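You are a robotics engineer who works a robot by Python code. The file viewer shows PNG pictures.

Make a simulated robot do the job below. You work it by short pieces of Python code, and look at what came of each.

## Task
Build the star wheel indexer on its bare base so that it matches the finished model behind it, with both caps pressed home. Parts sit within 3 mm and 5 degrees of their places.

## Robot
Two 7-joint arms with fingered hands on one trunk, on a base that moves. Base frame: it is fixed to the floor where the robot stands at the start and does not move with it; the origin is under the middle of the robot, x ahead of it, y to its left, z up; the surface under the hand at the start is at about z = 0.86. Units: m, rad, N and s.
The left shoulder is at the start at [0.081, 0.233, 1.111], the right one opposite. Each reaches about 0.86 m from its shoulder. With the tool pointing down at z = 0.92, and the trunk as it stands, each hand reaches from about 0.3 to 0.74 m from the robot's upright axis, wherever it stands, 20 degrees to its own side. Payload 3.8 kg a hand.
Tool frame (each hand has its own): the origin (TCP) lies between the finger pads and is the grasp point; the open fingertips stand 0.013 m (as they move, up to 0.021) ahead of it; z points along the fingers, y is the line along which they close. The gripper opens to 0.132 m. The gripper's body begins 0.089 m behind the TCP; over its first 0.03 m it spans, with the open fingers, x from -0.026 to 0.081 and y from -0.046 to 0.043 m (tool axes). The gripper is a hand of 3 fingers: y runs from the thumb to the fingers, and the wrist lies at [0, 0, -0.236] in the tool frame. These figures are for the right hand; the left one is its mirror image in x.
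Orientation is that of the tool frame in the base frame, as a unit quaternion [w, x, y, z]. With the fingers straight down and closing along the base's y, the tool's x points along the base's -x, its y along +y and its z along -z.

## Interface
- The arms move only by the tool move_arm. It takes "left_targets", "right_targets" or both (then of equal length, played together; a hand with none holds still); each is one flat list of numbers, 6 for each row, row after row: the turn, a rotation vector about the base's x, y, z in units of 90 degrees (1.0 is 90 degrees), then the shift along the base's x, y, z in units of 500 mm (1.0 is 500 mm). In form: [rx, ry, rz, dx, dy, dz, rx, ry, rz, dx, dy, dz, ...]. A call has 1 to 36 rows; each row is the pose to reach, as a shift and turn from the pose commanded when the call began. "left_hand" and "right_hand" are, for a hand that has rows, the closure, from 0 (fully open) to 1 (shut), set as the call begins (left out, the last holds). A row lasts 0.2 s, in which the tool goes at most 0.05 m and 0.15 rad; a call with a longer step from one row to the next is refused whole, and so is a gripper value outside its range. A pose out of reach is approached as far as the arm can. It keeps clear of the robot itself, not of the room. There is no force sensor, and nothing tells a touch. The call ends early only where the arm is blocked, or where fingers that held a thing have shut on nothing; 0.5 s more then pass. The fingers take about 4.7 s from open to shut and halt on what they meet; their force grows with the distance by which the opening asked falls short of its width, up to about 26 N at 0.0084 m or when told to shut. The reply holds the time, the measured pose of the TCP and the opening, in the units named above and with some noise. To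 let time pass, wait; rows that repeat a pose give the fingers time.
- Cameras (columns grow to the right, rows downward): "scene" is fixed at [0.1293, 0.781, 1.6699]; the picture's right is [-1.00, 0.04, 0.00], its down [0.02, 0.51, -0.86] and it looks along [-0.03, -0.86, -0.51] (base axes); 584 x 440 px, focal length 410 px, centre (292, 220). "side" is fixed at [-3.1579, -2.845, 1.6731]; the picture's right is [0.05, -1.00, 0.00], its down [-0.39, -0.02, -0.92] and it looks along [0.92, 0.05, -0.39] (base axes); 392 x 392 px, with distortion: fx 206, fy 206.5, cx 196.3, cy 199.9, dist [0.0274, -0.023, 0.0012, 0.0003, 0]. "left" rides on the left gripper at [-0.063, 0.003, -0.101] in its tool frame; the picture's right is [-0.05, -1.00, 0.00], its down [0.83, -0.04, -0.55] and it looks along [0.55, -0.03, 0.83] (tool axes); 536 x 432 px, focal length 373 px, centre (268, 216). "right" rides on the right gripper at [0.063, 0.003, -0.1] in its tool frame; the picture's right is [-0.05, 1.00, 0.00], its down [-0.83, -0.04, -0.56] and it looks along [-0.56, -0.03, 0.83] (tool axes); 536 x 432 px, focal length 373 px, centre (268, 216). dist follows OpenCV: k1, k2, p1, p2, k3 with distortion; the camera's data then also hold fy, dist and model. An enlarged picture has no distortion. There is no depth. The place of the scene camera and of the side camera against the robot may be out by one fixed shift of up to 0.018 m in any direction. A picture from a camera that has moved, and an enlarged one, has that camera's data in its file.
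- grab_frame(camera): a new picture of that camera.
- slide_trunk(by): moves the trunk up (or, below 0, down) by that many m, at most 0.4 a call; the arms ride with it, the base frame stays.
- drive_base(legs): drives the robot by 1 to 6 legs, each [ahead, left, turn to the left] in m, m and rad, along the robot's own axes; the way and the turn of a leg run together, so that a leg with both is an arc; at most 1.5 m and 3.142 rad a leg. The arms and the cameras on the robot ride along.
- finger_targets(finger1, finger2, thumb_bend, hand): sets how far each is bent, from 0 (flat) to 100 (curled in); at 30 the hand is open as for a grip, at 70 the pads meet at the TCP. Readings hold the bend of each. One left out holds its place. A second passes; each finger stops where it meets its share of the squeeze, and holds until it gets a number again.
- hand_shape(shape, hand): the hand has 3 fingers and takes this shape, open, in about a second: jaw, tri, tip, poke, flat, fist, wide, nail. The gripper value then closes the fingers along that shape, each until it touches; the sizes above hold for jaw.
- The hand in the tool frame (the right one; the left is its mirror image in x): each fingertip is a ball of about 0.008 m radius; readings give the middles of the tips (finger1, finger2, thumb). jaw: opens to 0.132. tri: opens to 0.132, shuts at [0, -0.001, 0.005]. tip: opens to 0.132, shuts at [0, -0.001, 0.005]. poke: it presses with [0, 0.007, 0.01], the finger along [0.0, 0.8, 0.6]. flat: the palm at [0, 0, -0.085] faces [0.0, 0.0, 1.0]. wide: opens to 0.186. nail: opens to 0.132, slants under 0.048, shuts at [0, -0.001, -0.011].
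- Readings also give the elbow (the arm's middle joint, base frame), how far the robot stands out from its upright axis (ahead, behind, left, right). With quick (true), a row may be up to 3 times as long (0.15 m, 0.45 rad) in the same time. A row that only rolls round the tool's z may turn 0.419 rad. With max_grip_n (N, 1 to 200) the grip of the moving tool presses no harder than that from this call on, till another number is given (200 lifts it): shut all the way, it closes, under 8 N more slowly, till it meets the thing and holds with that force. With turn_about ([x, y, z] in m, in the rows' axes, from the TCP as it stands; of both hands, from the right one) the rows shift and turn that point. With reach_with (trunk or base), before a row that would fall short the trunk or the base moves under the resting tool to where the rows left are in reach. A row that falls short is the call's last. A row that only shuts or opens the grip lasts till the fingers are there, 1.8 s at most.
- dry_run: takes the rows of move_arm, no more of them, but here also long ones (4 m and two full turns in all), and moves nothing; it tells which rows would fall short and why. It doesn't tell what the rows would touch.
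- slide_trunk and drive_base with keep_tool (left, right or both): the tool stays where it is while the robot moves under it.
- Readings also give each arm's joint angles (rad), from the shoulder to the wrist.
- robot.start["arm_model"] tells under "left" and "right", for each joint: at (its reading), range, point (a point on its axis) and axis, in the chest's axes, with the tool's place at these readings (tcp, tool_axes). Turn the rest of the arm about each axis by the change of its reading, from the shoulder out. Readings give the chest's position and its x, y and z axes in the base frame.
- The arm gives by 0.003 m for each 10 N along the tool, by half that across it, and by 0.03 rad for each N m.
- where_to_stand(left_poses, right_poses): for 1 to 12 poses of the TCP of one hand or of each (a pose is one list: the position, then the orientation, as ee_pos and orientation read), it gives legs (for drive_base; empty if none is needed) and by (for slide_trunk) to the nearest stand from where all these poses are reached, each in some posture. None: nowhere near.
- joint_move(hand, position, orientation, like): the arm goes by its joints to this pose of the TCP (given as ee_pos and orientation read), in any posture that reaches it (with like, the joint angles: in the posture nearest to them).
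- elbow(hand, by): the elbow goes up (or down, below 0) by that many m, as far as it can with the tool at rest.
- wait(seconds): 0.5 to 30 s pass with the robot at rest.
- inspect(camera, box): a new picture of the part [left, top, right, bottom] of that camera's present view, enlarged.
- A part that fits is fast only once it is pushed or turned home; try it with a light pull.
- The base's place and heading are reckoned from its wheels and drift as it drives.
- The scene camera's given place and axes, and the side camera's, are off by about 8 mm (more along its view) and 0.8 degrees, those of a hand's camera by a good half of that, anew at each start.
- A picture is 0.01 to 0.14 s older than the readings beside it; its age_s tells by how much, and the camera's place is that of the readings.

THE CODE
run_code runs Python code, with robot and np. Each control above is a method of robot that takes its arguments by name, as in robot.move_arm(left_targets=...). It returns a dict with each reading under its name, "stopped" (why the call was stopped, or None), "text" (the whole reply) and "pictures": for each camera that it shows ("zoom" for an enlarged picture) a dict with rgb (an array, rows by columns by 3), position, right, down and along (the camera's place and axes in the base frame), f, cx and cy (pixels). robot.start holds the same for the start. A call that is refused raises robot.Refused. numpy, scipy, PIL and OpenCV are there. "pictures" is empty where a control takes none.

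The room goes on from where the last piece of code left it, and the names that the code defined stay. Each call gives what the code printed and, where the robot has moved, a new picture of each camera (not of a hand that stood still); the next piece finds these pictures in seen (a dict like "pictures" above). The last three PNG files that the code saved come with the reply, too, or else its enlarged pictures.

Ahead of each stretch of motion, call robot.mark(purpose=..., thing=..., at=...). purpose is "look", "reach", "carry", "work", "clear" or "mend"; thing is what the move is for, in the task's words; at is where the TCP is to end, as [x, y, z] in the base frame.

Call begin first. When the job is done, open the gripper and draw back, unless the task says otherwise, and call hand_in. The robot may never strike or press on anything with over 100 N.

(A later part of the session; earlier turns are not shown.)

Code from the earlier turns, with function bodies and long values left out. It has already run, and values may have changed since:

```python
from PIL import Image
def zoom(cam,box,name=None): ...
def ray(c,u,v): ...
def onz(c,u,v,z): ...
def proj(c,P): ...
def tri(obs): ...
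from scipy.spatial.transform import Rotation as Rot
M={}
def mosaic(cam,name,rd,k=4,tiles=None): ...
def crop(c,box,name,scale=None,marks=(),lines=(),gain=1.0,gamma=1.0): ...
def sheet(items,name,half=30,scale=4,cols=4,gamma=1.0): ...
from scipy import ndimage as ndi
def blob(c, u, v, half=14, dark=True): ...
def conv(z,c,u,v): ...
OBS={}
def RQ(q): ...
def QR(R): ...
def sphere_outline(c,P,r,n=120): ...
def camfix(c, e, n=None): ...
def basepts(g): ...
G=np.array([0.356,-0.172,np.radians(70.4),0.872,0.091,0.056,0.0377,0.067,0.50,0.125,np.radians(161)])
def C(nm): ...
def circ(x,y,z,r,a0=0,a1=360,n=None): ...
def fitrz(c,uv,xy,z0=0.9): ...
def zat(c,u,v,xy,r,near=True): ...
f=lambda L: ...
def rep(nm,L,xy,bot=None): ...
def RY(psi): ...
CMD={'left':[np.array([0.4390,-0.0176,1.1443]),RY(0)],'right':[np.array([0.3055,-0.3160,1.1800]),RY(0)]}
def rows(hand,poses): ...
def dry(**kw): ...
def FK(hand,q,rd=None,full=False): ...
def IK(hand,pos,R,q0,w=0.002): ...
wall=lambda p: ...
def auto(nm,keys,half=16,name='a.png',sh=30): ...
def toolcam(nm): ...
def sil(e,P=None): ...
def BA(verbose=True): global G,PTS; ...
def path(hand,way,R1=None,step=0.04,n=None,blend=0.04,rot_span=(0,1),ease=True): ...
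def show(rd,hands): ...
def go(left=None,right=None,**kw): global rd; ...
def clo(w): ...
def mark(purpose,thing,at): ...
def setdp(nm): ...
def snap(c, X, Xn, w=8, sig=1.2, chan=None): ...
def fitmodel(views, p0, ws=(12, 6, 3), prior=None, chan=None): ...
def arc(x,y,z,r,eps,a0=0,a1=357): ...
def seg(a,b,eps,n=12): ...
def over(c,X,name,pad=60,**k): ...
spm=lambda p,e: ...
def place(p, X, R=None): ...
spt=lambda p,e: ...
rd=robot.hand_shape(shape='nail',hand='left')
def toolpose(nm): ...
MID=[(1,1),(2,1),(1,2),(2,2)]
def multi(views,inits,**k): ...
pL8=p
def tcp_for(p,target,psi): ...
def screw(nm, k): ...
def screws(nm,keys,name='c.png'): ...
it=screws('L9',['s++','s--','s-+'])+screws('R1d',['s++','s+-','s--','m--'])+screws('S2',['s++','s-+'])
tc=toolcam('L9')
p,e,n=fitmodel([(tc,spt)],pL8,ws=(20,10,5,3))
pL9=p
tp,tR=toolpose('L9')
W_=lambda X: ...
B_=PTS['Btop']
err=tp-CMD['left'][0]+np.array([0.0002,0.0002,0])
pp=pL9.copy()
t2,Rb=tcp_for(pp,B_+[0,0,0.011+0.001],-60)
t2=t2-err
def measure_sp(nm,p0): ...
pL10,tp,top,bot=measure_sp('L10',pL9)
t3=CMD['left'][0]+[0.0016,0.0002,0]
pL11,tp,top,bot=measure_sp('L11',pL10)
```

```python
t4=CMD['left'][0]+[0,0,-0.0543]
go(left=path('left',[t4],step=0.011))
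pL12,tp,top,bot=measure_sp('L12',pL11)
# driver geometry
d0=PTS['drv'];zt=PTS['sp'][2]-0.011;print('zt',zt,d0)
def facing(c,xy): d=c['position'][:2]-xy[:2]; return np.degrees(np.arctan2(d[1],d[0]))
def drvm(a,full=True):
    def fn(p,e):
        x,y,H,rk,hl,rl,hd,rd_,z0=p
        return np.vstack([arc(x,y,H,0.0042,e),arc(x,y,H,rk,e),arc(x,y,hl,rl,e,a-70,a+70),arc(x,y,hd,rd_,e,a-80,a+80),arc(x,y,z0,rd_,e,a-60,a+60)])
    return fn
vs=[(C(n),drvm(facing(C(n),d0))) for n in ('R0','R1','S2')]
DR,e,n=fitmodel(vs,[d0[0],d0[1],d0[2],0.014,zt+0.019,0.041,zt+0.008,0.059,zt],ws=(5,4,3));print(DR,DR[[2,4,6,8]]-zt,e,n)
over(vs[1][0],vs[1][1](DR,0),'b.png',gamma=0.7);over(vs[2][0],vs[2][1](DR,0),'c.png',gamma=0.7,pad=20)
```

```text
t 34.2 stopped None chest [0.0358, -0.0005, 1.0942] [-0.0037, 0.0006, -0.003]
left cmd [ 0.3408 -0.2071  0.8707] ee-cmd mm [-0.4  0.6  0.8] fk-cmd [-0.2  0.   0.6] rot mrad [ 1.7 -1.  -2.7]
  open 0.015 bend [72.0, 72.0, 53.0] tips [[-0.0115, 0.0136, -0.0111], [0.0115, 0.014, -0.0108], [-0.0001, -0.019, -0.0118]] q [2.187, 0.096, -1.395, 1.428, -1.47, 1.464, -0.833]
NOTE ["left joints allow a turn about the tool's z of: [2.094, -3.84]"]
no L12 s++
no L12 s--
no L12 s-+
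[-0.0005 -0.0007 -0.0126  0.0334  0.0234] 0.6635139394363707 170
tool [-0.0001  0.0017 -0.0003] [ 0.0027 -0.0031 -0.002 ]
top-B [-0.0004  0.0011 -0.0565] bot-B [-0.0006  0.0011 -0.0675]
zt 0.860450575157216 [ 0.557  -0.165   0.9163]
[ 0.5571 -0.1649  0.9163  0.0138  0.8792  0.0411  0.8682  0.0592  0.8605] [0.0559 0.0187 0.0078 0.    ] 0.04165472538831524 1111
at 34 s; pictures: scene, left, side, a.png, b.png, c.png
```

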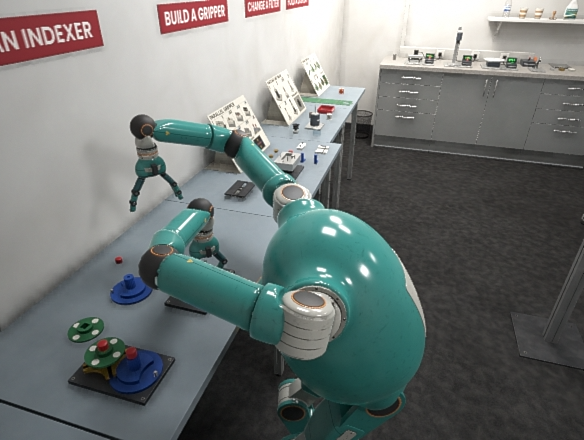

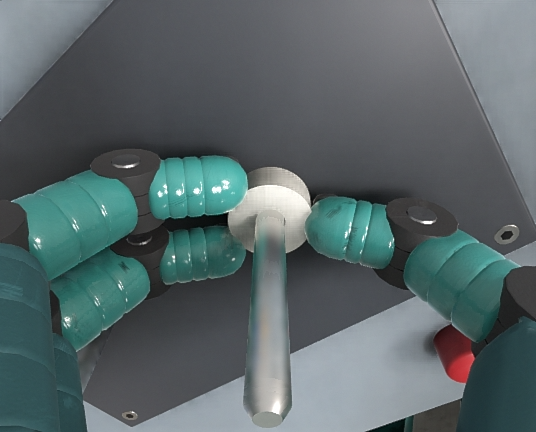

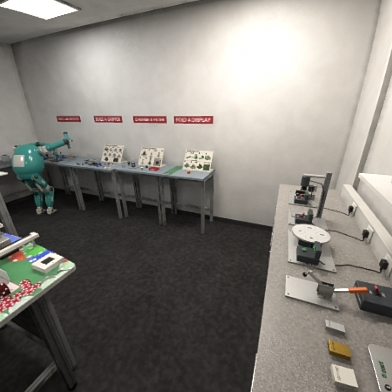

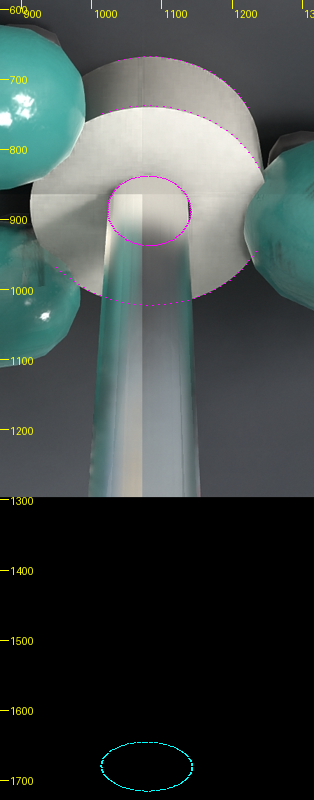

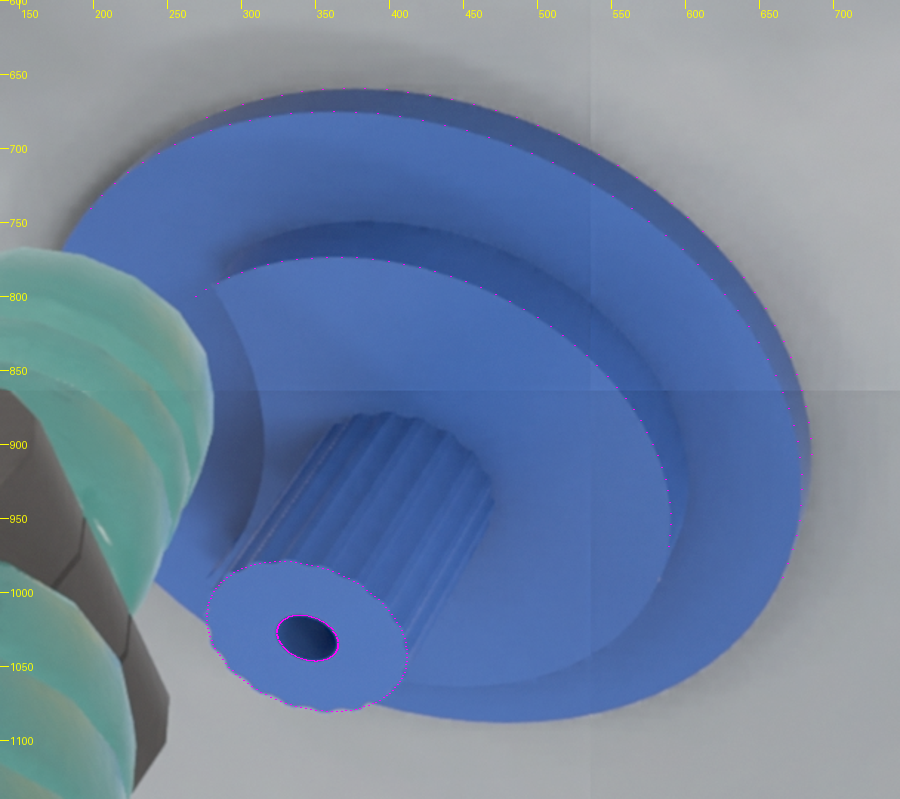

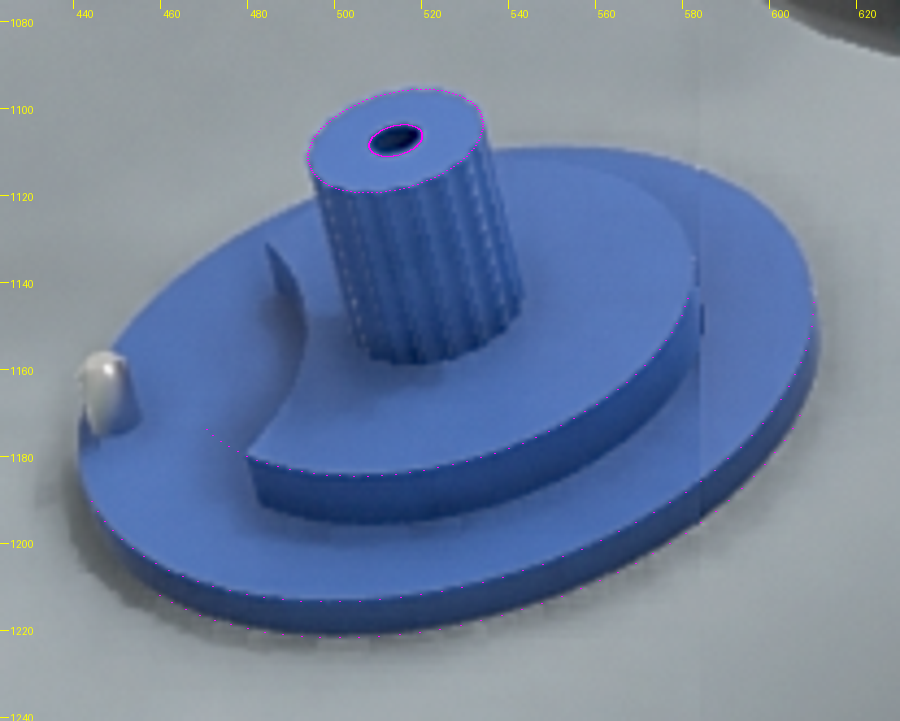

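```python
ang=lambda d:np.degrees(np.arctan2(d[1],d[0]))
Pg,e=tri([(C('R0'),1576,1088.3),(C('S2'),446.6,1158)]);print('peg',Pg[2]-zt,np.linalg.norm(Pg[:2]-DR[:2]),ang(Pg[:2]-DR[:2]),e)
hs=[ang(onz(C(n),u,v,DR[4])[:2]-DR[:2]) for n,u,v in (('R1',281,791),('S2',479.8,1179.6))];print(hs,np.mean(hs))
um=np.array([np.cos(G[10]),np.sin(G[10])]); mD=G[8:10]+G[6]*um; mS=G[8:10]-G[6]*um
crop(M['L5'],[150,900,1250,1728],'a.png',scale=1.0,gamma=0.7,lines=[proj(C('L5'),circ(*(mD+0.053*um),G[3]+0.0215,0.002)),proj(C('L5'),circ(*mD,G[3]+0.0187,0.041,n=400))])
cS=C('S2'); x=onz(cS,*f([(239,152)])[0],zt+0.0145); a=facing(cS,x)
def sq(x,y,z,h,th,e,n=10):
    V=[np.array([x+h*2**.5*np.cos(th+k*np.pi/2),y+h*2**.5*np.sin(th+k*np.pi/2),z]) for k in range(5)]
    return np.vstack([seg(V[k],V[k+1],e,n) for k in range(4)])
def dialm(p,e):
    x,y,H,rh,hd,r,h,th=p
    return np.vstack([sq(x,y,zt+H,h,th,e),arc(x,y,zt+H,rh,e,a-80,a+80),arc(x,y,zt+hd,rh,e,a-70,a+70),arc(x,y,zt+hd,r,e),arc(x,y,zt,r,e,a-50,a+50)])
DI,e,n=fitmodel([(cS,dialm)],[x[0],x[1],0.0145,0.018,0.004,0.044,0.009,np.radians(19)],ws=(3,2,2));print(DI,np.degrees(DI[7]),e,n)
over(cS,dialm(DI,0),'b.png',pad=15,gamma=0.7)
```

```text
peg 0.02060213819868051 0.052430891559907836 14.229024326202413 [array([-0.1,  1.2]), array([0.5, 0.3])]
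[np.float64(-30.85459183252543), np.float64(59.23240689543231)] 14.188907531453442
[ 0.6325 -0.013   0.0157  0.0192  0.0047  0.0441  0.0093  0.3504] 20.07408533618418 0.010617569425593165 284
at 34 s; pictures: a.png, b.png
```

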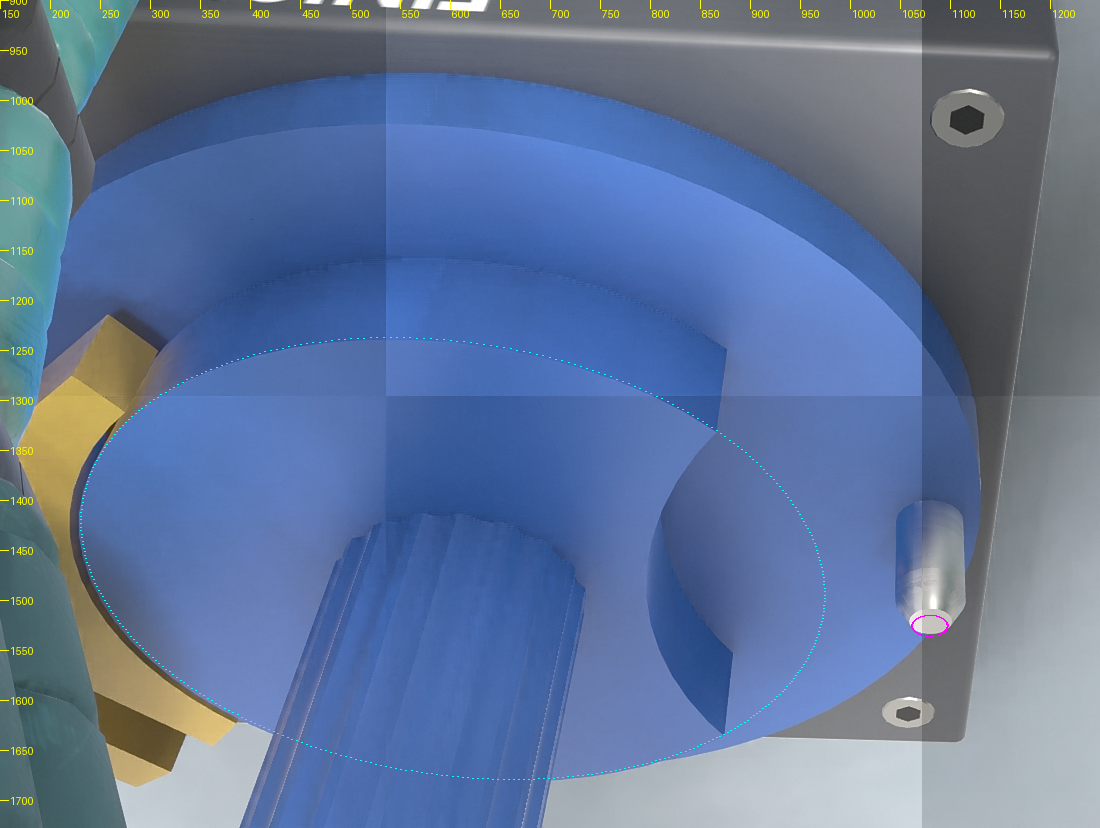

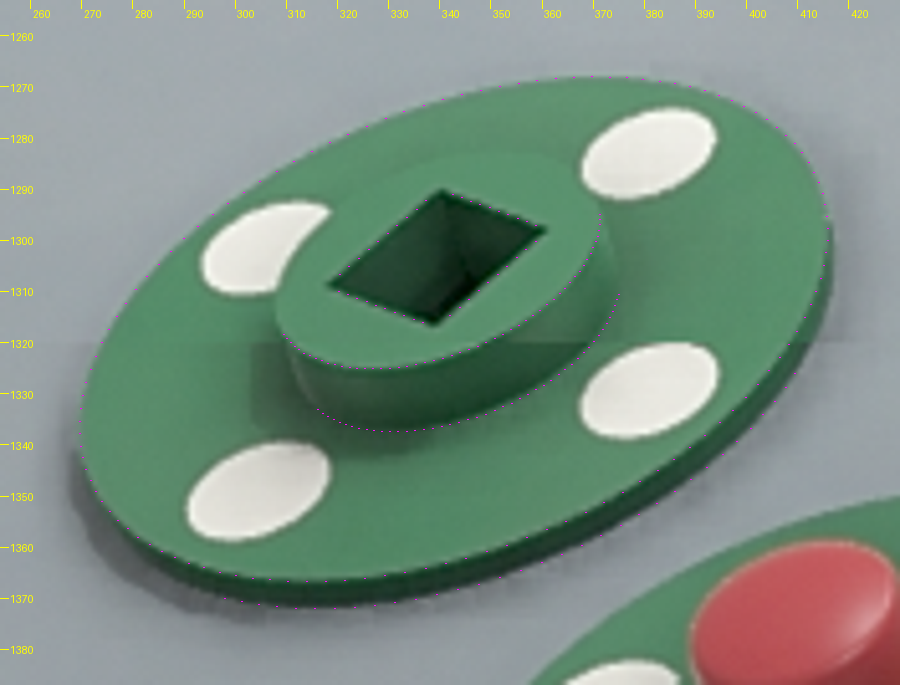

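```python
def padto(hand,pl,n,front=True):
    k=n-len(pl)
    return [tuple(CMD[hand])]*k+pl if front else pl+[pl[-1]]*k
cur,Rc=CMD['left']
mark('clear','spacer',[*cur[:2],0.96])
go(left=[(cur,Rc)],left_hand=clo(0.036))
Rd=RY(108); gd=np.array([*DR[:2],0.0])-Rd.apply([0,0.0018,0]); gd[2]=0.945
hl=np.array([0.55,0.07,1.03])
pl=path('left',[[*cur[:2],1.0],hl],RY(45),blend=0.035,rot_span=(0.22,1),n=20)
pr=padto('right',path('right',[gd+[0,0,0.05],gd],Rd,n=len(pl)-6),len(pl))
t=dry(left=pl,right=pr);print(len(pl),t)
if t.startswith('every'):
    mark('reach','driver wheel',[*gd[:2],0.906]); go(left=pl,right=pr,left_hand=clo(0.047),right_hand=clo(0.046))
```

```text
t 35.7 stopped None chest [0.0358, -0.0005, 1.0942] [-0.0037, 0.0006, -0.003]
left cmd [ 0.3408 -0.2071  0.8707] ee-cmd mm [0.3 0.4 0.1] fk-cmd [-0.3 -0.2  0.5] rot mrad [ 0.8 -2.7 -4.5]
  open 0.0353 bend [63.0, 63.0, 46.0] tips [[-0.0119, 0.0259, -0.0109], [0.012, 0.0251, -0.0098], [-0.0006, -0.0279, -0.0106]] q [2.187, 0.096, -1.395, 1.429, -1.471, 1.463, -0.831]
NOTE ["left joints allow a turn about the tool's z of: [2.094, -3.84]"]
22 every row is in reach
left fingertips at the last pose, as now bent (base frame): [[0.54, 0.097, 1.042], [0.523, 0.08, 1.041], [0.57, 0.05, 1.042]]
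right fingertips at the last pose, as now bent (base frame): [[0.492, -0.199, 0.94], [0.485, -0.176, 0.94], [0.63, -0.141, 0.941]]
t 40.4 stopped None chest [0.0364, 0.0003, 1.0947] [-0.0037, 0.0006, -0.003]
left cmd [0.55 0.07 1.03] ee-cmd mm [1.9 0.4 0.2] fk-cmd [2.  0.6 0.2] rot mrad [-1.5  3.7  0.5]
  open 0.0482 bend [59.0, 59.0, 42.0] tips [[-0.0117, 0.0315, -0.012], [0.0121, 0.0305, -0.0101], [0.0, -0.0324, -0.0116]] q [2.269, 0.829, -1.403, 1.344, -1.237, 1.695, 0.243]
right cmd [ 0.5588 -0.1644  0.945 ] ee-cmd mm [-0.2 -1.5  0.6] fk-cmd [ 1.3 -0.4  1. ] rot mrad [-5.1 -3.7  5.2]
  open 0.0462 bend [56.0, 56.0, 56.0] tips [[0.0119, 0.0313, 0.0057], [-0.011, 0.0303, 0.0053], [0.0, -0.0327, 0.0041]] q [1.981, 1.037, -1.272, 1.536, -1.424, 1.646, 0.632]
NOTE ["left joints allow a turn about the tool's z of: [3.142, -3.142]", "right joints allow a turn about the tool's z of: [2.443, -3.491]"]
at 40 s; pictures: scene, right, left, side
```

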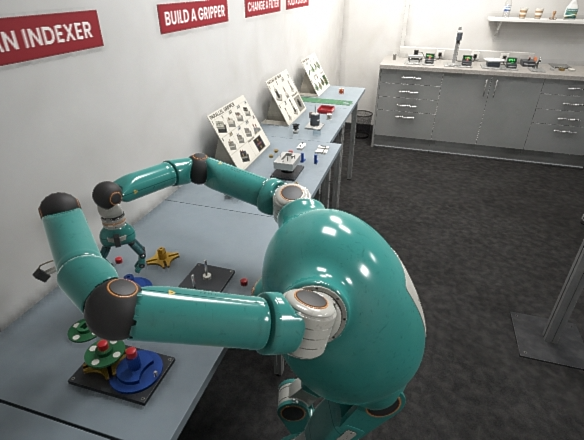

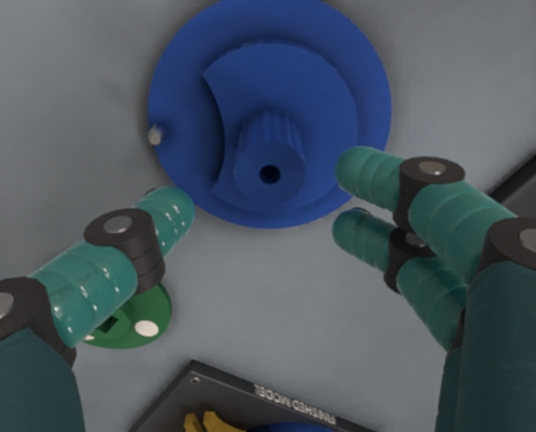

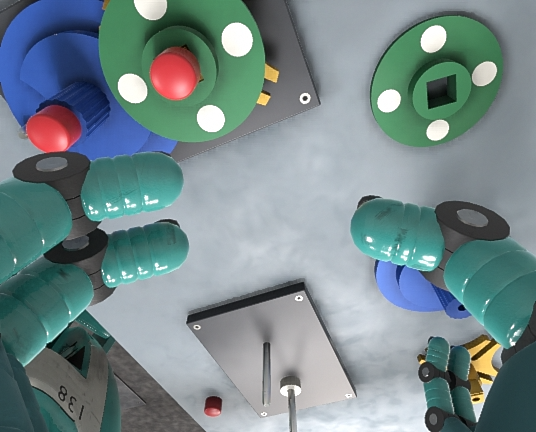

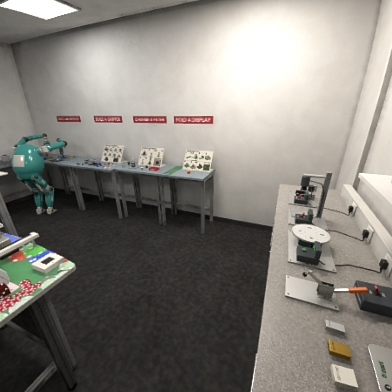

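```python
mosaic('left','L13',rd);setdp('L13'); mosaic('right','R2',rd);setdp('R2')
it=screws('L13',['s++','s+-','s--','s-+','m+-'])+screws('R2',['m+-'])
OBS['R2','drv']=tuple(blob(M['R2'],269.5*4,174*4,half=56)); it.append(('drv',M['R2'],*OBS['R2','drv']))
sheet(it,'c.png',half=50,scale=2,cols=7,gamma=0.7)
BA()
tp,tR=toolpose('R2');print('tool',tp-CMD['right'][0],(tR*CMD['right'][1].inv()).as_rotvec(),'drv in tool',tR.inv().apply(PTS['drv']-tp),PTS['drv'])
crop(M['L13'],[60,0,1200,650],'a.png',scale=1.1)
```

```text
cost 34.7 n 142
G [ 0.353  -0.1721  1.2317  0.873   0.091   0.056   0.0375  0.0668  0.4927  0.1254  2.8121] 
sd [0.0002 0.0002 0.001  0.0011 0.0001 0.0001 0.0001 0.0001 0.0003 0.0003 0.0012]
left [-0.0009  0.001   0.0022 -0.0019  0.0066 -0.0036] [0.0003 0.0006 0.0009 0.0008 0.001  0.001 ]
right [ 0.0019 -0.0014 -0.001   0.0091 -0.0012  0.003 ] [0.0003 0.0006 0.001  0.0007 0.0009 0.0009]
scene [-0.001   0.0121 -0.0085  0.0011  0.01   -0.0028] [0.0024 0.0023 0.0015 0.0015 0.0018 0.0018]
A [ 0.3655 -0.1368  0.9398] B [ 0.3406 -0.2075  0.9398]
tool [ 0.0002 -0.0006  0.0002] [-0.0044 -0.0035  0.0044] drv in tool [-0.0005  0.0023  0.0284] [ 0.5568 -0.1653  0.9167]
at 40 s; pictures: c.png, a.png
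```

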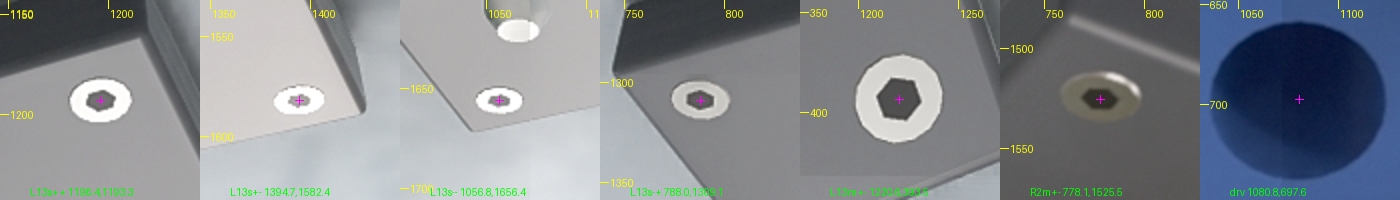

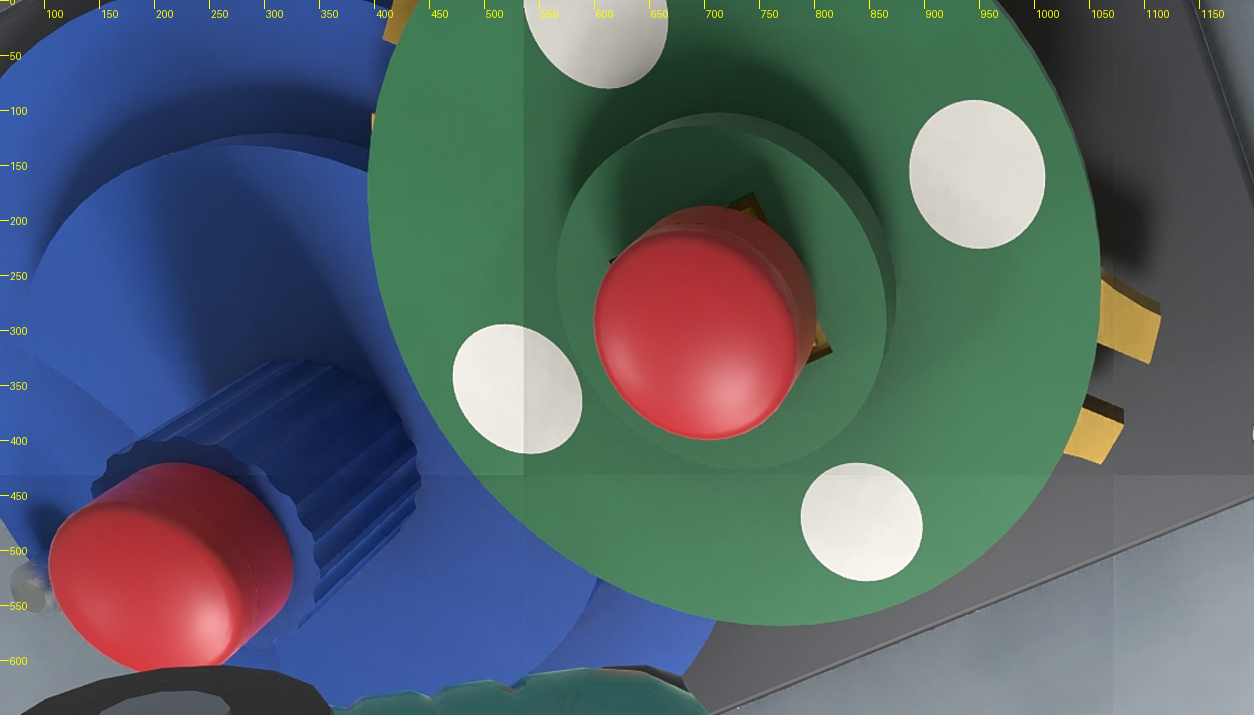

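```python
gd=CMD['right'][0]+Rd.apply([-0.0002,0.0006,0]); gd[2]=0.906
mark('reach','driver wheel',gd)
go(right=path('right',[gd],step=0.012))
go(right=[(gd,Rd)],right_hand=1.0,max_grip_n=16)
def drvt(p,e,cam=180):
    # part frame: origin knob top, peg along +x; arcs are chosen in the unturned frame (camera at 180 deg for the right hand)
    q=list(p[:5])+[0]
    X=place(q,np.vstack([arc(0,0,0,0.0042,e),arc(0,0,0,0.0138,e,cam-40,cam+40),arc(0,0,0,0.0138,e,cam+120,cam+240),arc(0,0,-0.0372,0.0411,e,cam-35,cam+35),arc(0,0,-0.0481,0.0592,e,cam-70,cam-25),arc(0,0,-0.0481,0.0592,e,cam+25,cam+70),arc(0,0,-0.0481,0.0592,e,cam+135,cam+155),arc(0,0,-0.0481,0.0592,e,cam+205,cam+225)]))
    return X
mosaic('right','R3',rd);setdp('R3')
tc=toolcam('R3');p,e,n=multi([(tc,drvt)],[[0,y,z,0,0] for y in (0.001,0.002) for z in (-0.0105,)],ws=(20,10,5,3));print(p,e,n)
over(tc,drvt(p,0),'a.png',gamma=0.7);pR3=p
```

```text
t 41.6 stopped None chest [0.0364, 0.0002, 1.0947] [-0.0037, 0.0006, -0.003]
right cmd [ 0.5581 -0.1644  0.906 ] ee-cmd mm [ 1.3 -0.   1. ] fk-cmd [ 1.4 -0.9  0.1] rot mrad [-5.1 -3.7  6.8]
  open 0.0462 bend [56.0, 56.0, 56.0] tips [[0.0119, 0.0313, 0.0057], [-0.011, 0.0303, 0.0053], [0.0, -0.0327, 0.0041]] q [1.916, 1.028, -1.292, 1.559, -1.47, 1.583, 0.641]
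NOTE ["right joints allow a turn about the tool's z of: [2.269, -3.491]"]
t 43.7 stopped None chest [0.0365, 0.0003, 1.0947] [-0.0037, 0.0006, -0.003]
right cmd [ 0.5581 -0.1644  0.906 ] ee-cmd mm [0.5 0.2 0.6] fk-cmd [2.2 0.1 1. ] rot mrad [-5.1 -3.7  6.8]
  open 0.0208 bend [64.0, 63.0, 64.0] tips [[0.0121, 0.0178, 0.0047], [-0.0114, 0.0185, 0.0042], [0.0002, -0.0171, 0.0042]] q [1.918, 1.026, -1.292, 1.555, -1.468, 1.583, 0.639]
NOTE ["right joints allow a turn about the tool's z of: [2.269, -3.491]"]
[-0.0005  0.0028 -0.0103 -0.0022 -0.0089] 0.21579532256168635 206
at 44 s; pictures: scene, right, side, a.png
```

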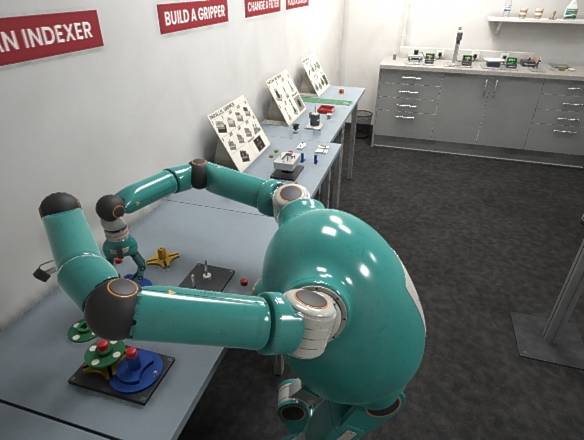

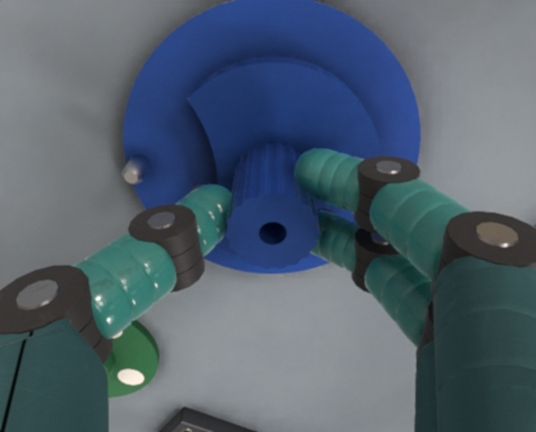

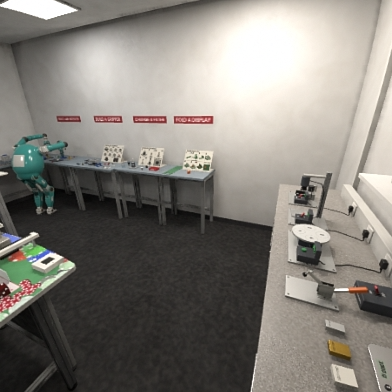

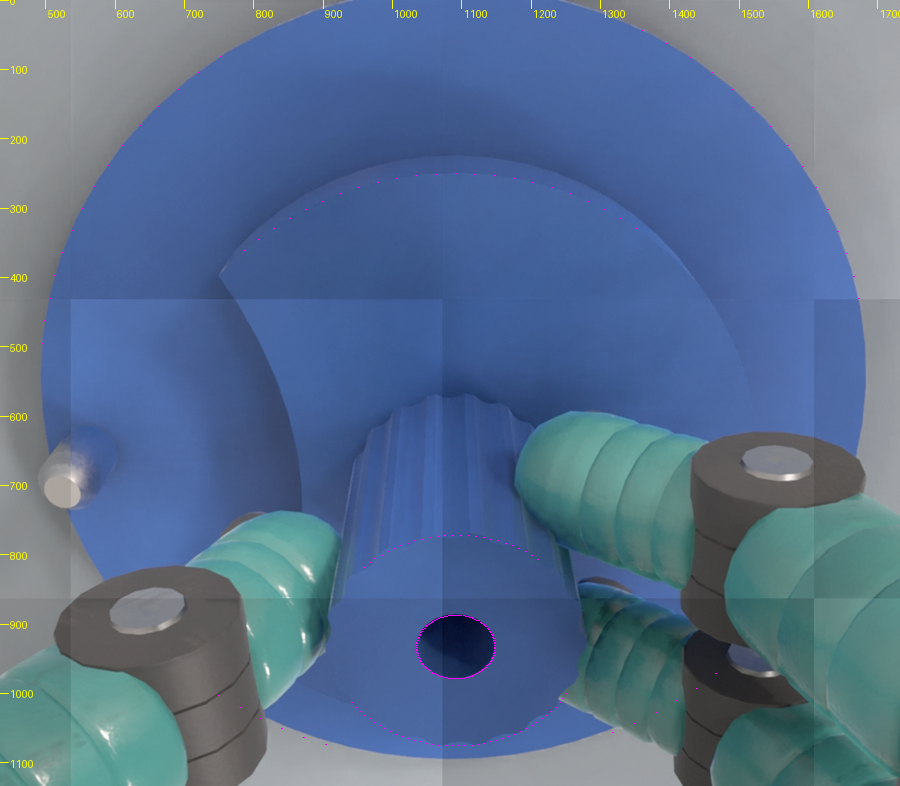

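```python
def drvt(p,e,cam=180):
    q=list(p[:5])+[0]
    return place(q,np.vstack([arc(0,0,0,0.0042,e),arc(0,0,0,0.0138,e,cam-40,cam+40),arc(0,0,-0.0372,0.0411,e,cam-35,cam+35),arc(0,0,-0.0481,0.0592,e,cam-85,cam-25),arc(0,0,-0.0481,0.0592,e,cam+25,cam+85),arc(0,0,-0.0481,0.0592,e,cam+160,cam+200),arc(0,0,-0.0481,0.0592,e,cam+161,cam+199)]))
def pegang(nm,p,u,v):
    tc=toolcam(nm);o,d=ray(tc,u,v);Q=Rot.from_rotvec([p[3],p[4],0]);o=Q.inv().apply(o-p[:3])*[-1,1,-1];d=Q.inv().apply(d)*[-1,1,-1]
    X=o+d*(-0.035-o[2])/d[2];return ang(X),np.linalg.norm(X[:2])
pR3,e,n=fitmodel([(tc,drvt)],pR3,ws=(8,4,3));print(pR3,e,n)
a,r=pegang('R3',pR3,525,710);print(a,r,a+108)
psiA=np.degrees(G[2])-a; A_=PTS['Atop']
t1,Ra=tcp_for(pR3,A_+[0,0,0.056+0.007],psiA)
cur=CMD['right'][0]
pr=path('right',[[*cur[:2],1.02],[*t1[:2],1.02],t1],Ra,step=0.033,blend=[0.05,0.02],rot_span=(0.12,0.9))
t=dry(right=pr+[(t1-[0,0,0.075],Ra)]);print(len(pr),psiA,t)
if t.startswith('every'):
    mark('carry','driver wheel',[*t1[:2],t1[2]-0.074]); go(right=pr)
```

```text
[-0.0008  0.0028 -0.01   -0.0025 -0.0026] 0.4359036913936464 211
-93.98301766951771 0.05304964712137667 14.016982330482293
13 164.55514040038395 every row is in reach
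right fingertips at the last pose, as now bent (base frame): [[0.374, -0.155, 0.913], [0.35, -0.149, 0.913], [0.372, -0.117, 0.914]]
t 46.7 stopped None chest [0.0365, 0.0001, 1.0948] [-0.0037, 0.0006, -0.003]
right cmd [ 0.3671 -0.1343  0.9929] ee-cmd mm [ 1.7 -1.5  0.3] fk-cmd [ 1.7 -0.7  0.2] rot mrad [2.3 2.7 0.8]
  open 0.0207 bend [64.0, 63.0, 65.0] tips [[0.0121, 0.0178, 0.0047], [-0.0114, 0.0185, 0.0042], [-0.0002, -0.0166, 0.0037]] q [2.035, 1.208, -1.087, 2.231, -1.194, 1.679, 0.227]
NOTE ["right joints allow a turn about the tool's z of: [2.793, -3.316]"]
at 47 s; pictures: scene, right, side
```

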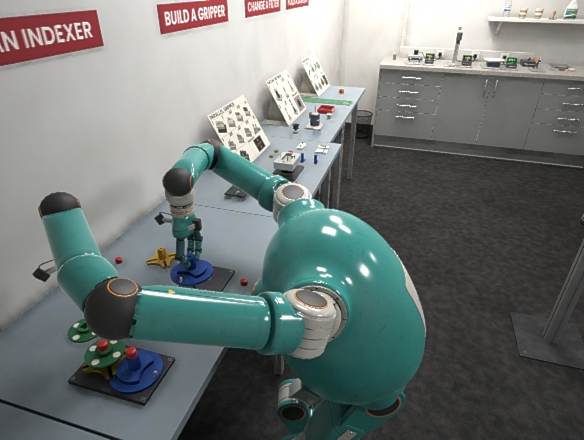

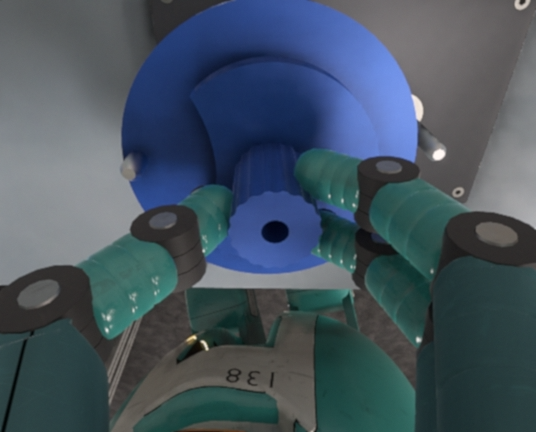

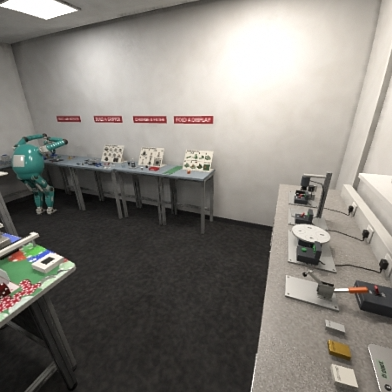

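```python
mosaic('right','R4',rd);setdp('R4'); mosaic('left','L14',rd,tiles=[(1,2),(2,2),(1,3),(2,3),(2,0)]);setdp('L14'); mosaic('scene','S3',rd,tiles=[(1,2)])
it=screws('R4',['s--'])+screws('L14',['s++','s-+','m+-'])
OBS['R4','Btop']=tuple(blob(M['R4'],438*4,155*4,half=30,dark=False)); it.append(('B',M['R4'],*OBS['R4','Btop']))
BA(False)
it.append(('pred s+-',M['R4'],*proj(C('R4'),PTS['s+-'])))
sheet(it,'c.png',half=40,scale=3,cols=6,gamma=0.7)
tc=toolcam('R4');p,e,n=multi([(tc,drvt)],[pR3+[0,0.0007,0,a,0] for a in (0,0.02,0.04)],ws=(14,8,4,3));print(p,e,n);pR4=p
over(tc,drvt(p,0),'a.png')
tp,tR=toolpose('R4');print('tool',tp-CMD['right'][0],(tR*CMD['right'][1].inv()).as_rotvec())
W_=lambda X:tp+tR.apply(place(p,np.atleast_2d(X)))
print('top-A',W_([0,0,0.])-PTS['Atop'],'bot-A',W_([0,0,-0.056])-PTS['Atop'])
DRX=np.vstack([arc(0,0,0,.0042,0),arc(0,0,0,.0138,0),circ(0,0,-.0372,.0411,n=300),circ(0,0,-.0481,.0592,n=400),circ(0,0,-.0559,.0592,n=400)])
i1=over(C('L14'),W_(DRX),None,pad=30,scale=1.8);i2=over(C('S3'),W_(DRX),None,pad=15,scale=4)
def side(ims,name):
    o=Image.new('RGB',(sum(i.width for i in ims),max(i.height for i in ims)));x=0
    for i in ims:o.paste(i,(x,0));x+=i.width
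    o.save(name)
side([i1,i2],'b.png')
```

```text
[-0.0006  0.0036 -0.0096  0.0247 -0.008 ] 0.06195221361832556 216
tool [ 0.0007 -0.001  -0.    ] [0.0003 0.0014 0.0021]
top-A [[ 0.0008 -0.0018  0.0625]] bot-A [[ 0.0008 -0.0002  0.0066]]
at 47 s; pictures: c.png, a.png, b.png
```

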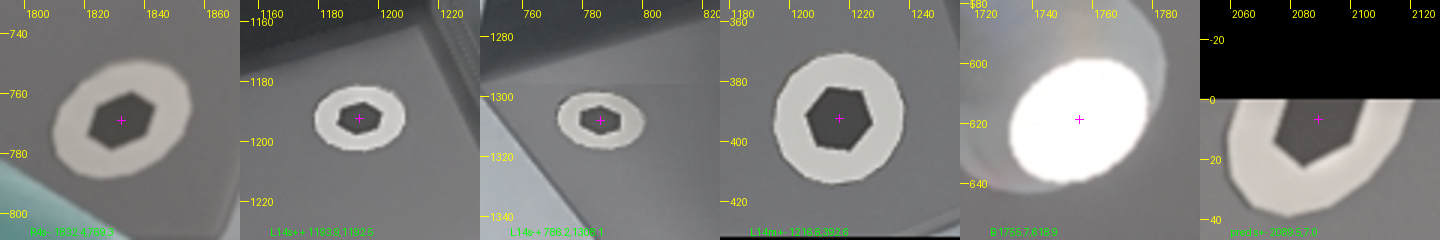

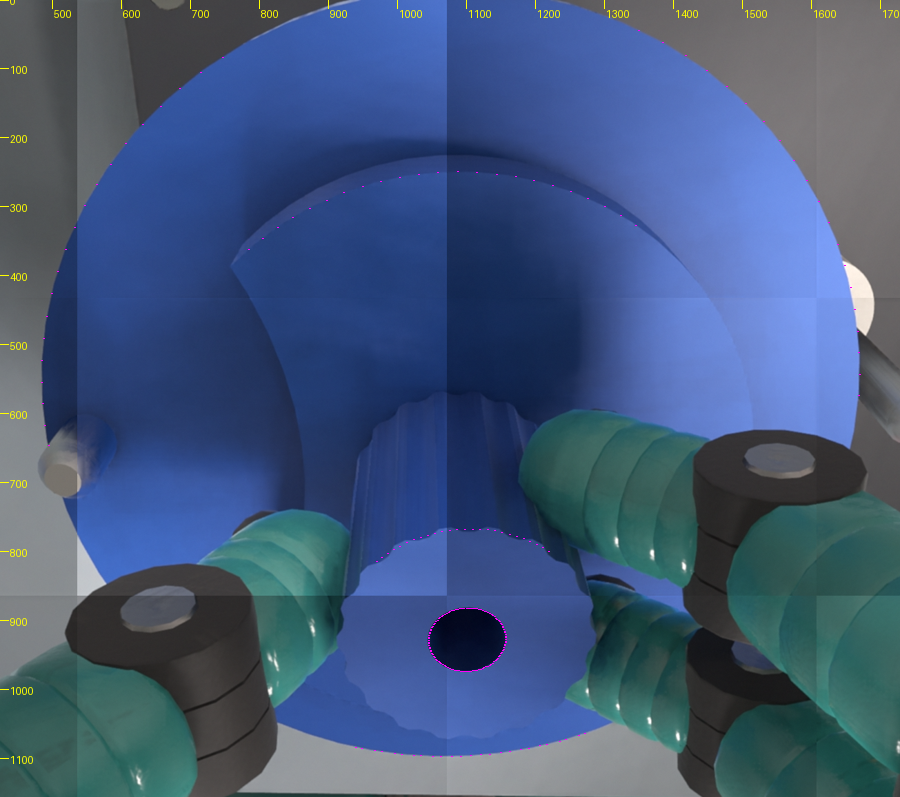

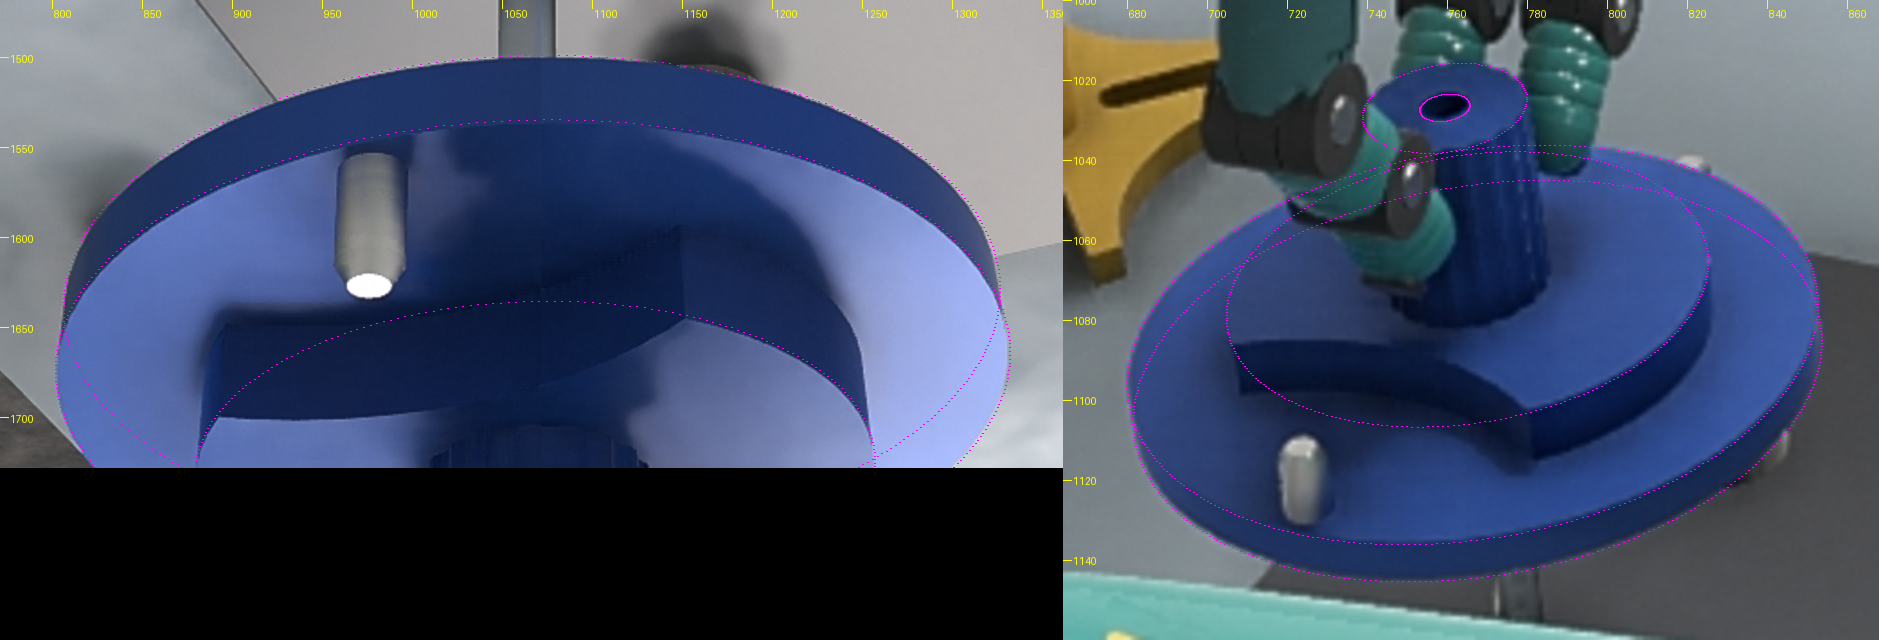

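```python
a,r=pegang('R4',pR4,514,697);psiA=np.degrees(G[2])-a-0.1;print(a,r,psiA)
A_=PTS['Atop'];err=(tp-CMD['right'][0])*0.7
t2,Ra=tcp_for(pR4,A_+[0,0,0.056],psiA);t2=t2-err
go(right=[(t2+[0,0,dz],Ra) for dz in (0.004,0.002,0.0005,-0.002,-0.005,-0.008)])
def measure(hand,nm,model,p0,h,pin,keys=('s++','s+-','s--','s-+'),tops=(),ws=(14,8,4,3),gamma=1.0):
    global tp,tR
    mosaic(hand,nm,rd);setdp(nm); it=screws(nm,keys)
    for k in tops:
        q=blob(M[nm],*proj(C(nm),PTS[k]),half=44,dark=False)
        if q is not None: OBS[nm,k]=tuple(q); it.append((k,M[nm],*q))
    if it: sheet(it,'c.png',half=50,scale=2,cols=6,gamma=0.7)
    BA(False)
    tc=toolcam(nm);p,e,n=fitmodel([(tc,model)],p0,ws=ws);print('in hand',p,e,n)
    over(tc,model(p,0),'a.png',gamma=gamma)
    tp,tR=toolpose(nm);print('tool',tp-CMD[hand][0],(tR*CMD[hand][1].inv()).as_rotvec())
    if pin is not None:
        W=tp+tR.apply(place(p,np.array([[0,0,0],[0,0,-h]])))-(PTS[pin] if isinstance(pin,str) else pin)
        print('top',W[0],'bot',W[1])
    return p
pR5=measure('right','R5',drvt,pR4,0.056,'Atop',keys=['s--'],tops=['Btop'])
```

```text
-96.01338050583759 0.053281582636003424 166.4993861474168
t 48.2 stopped None chest [0.0365, 0.0002, 1.0948] [-0.0037, 0.0006, -0.003]
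right cmd [ 0.3664 -0.133   0.9782] ee-cmd mm [1.4 0.6 0.8] fk-cmd [ 1.8 -0.3  0.7] rot mrad [-2.3  1.3 -0.9]
  open 0.0207 bend [64.0, 63.0, 65.0] tips [[0.0121, 0.0178, 0.0047], [-0.0114, 0.0185, 0.0042], [-0.0002, -0.0166, 0.0037]] q [2.019, 1.176, -1.11, 2.239, -1.229, 1.686, 0.22]
NOTE ["right joints allow a turn about the tool's z of: [2.793, -3.316]"]
no R5 s--
in hand [-0.0005  0.0036 -0.0096  0.0244 -0.0149] 0.4537530398373516 216
tool [ 0.0008 -0.0006  0.0004] [-0.0014  0.0028  0.0013]
top [0.0005 0.0001 0.0485] bot [-0.      0.0001 -0.0075]
at 48 s; pictures: scene, right, side, c.png, a.png
```

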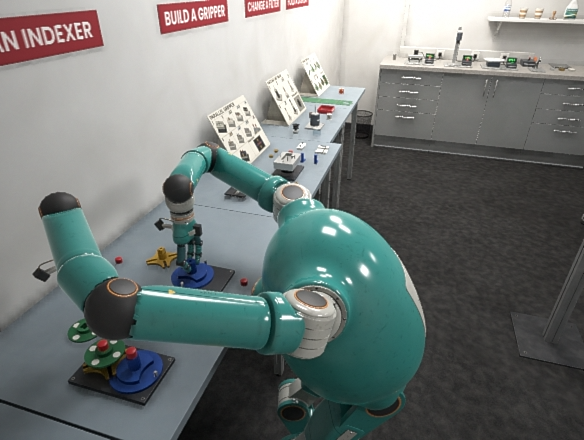

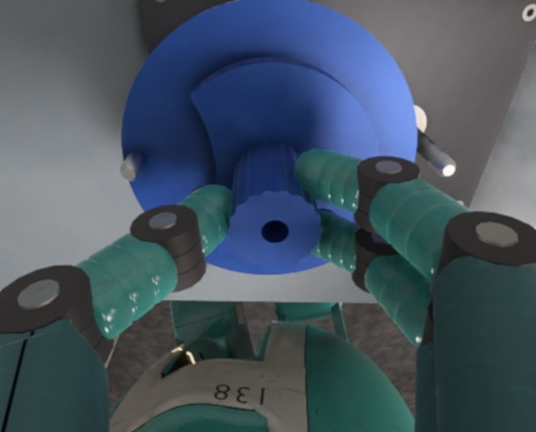

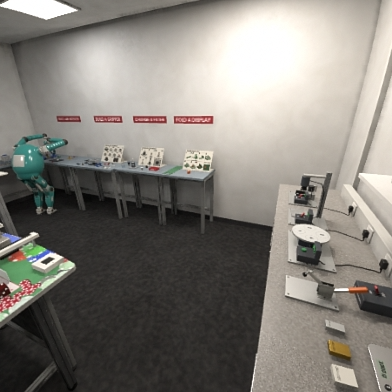

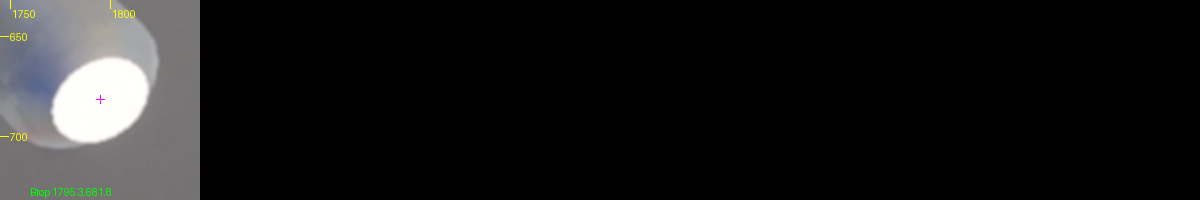

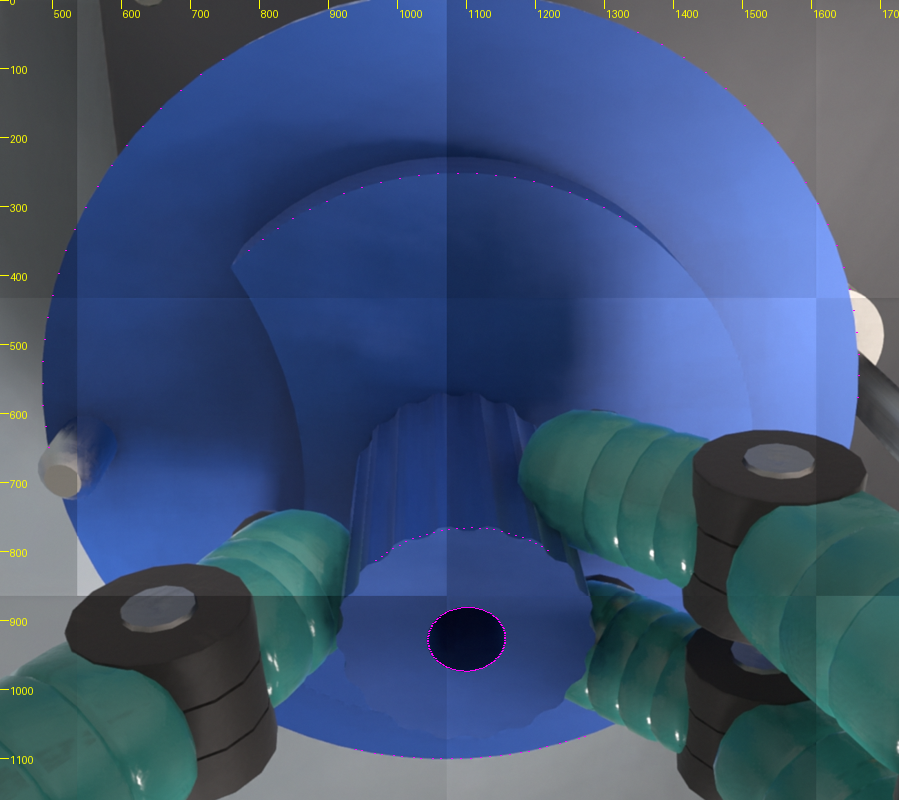

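```python
cur=CMD['right'][0]
go(right=path('right',[cur+[-0.0004,0,-0.008],cur+[-0.0004,0,-0.0595]],step=0.010))
pR6=measure('right','R6',drvt,pR5,0.056,'Atop')
```

```text
t 50.0 stopped None chest [0.0366, -0.0001, 1.0948] [-0.0037, 0.0006, -0.003]
right cmd [ 0.366  -0.133   0.9187] ee-cmd mm [ 1.1  0.  -0.4] fk-cmd [1.2 0.3 0.4] rot mrad [-2.3  1.3 -0.9]
  open 0.0207 bend [64.0, 63.0, 65.0] tips [[0.0128, 0.0175, 0.0042], [-0.0114, 0.0185, 0.0042], [-0.0002, -0.0166, 0.0037]] q [1.899, 1.152, -1.173, 2.297, -1.389, 1.609, 0.248]
NOTE ["right joints allow a turn about the tool's z of: [2.793, -3.142]"]
no R6 s++
no R6 s+-
no R6 s--
in hand [-0.0007  0.0039 -0.0092  0.0243 -0.0062] 0.39216646917756287 177
tool [ 0.0003 -0.0021 -0.0008] [-0.0018  0.0019  0.0016]
top [-0.0007 -0.0018 -0.0126] bot [-0.0007 -0.002  -0.0686]
at 50 s; pictures: scene, right, side, c.png, a.png
```

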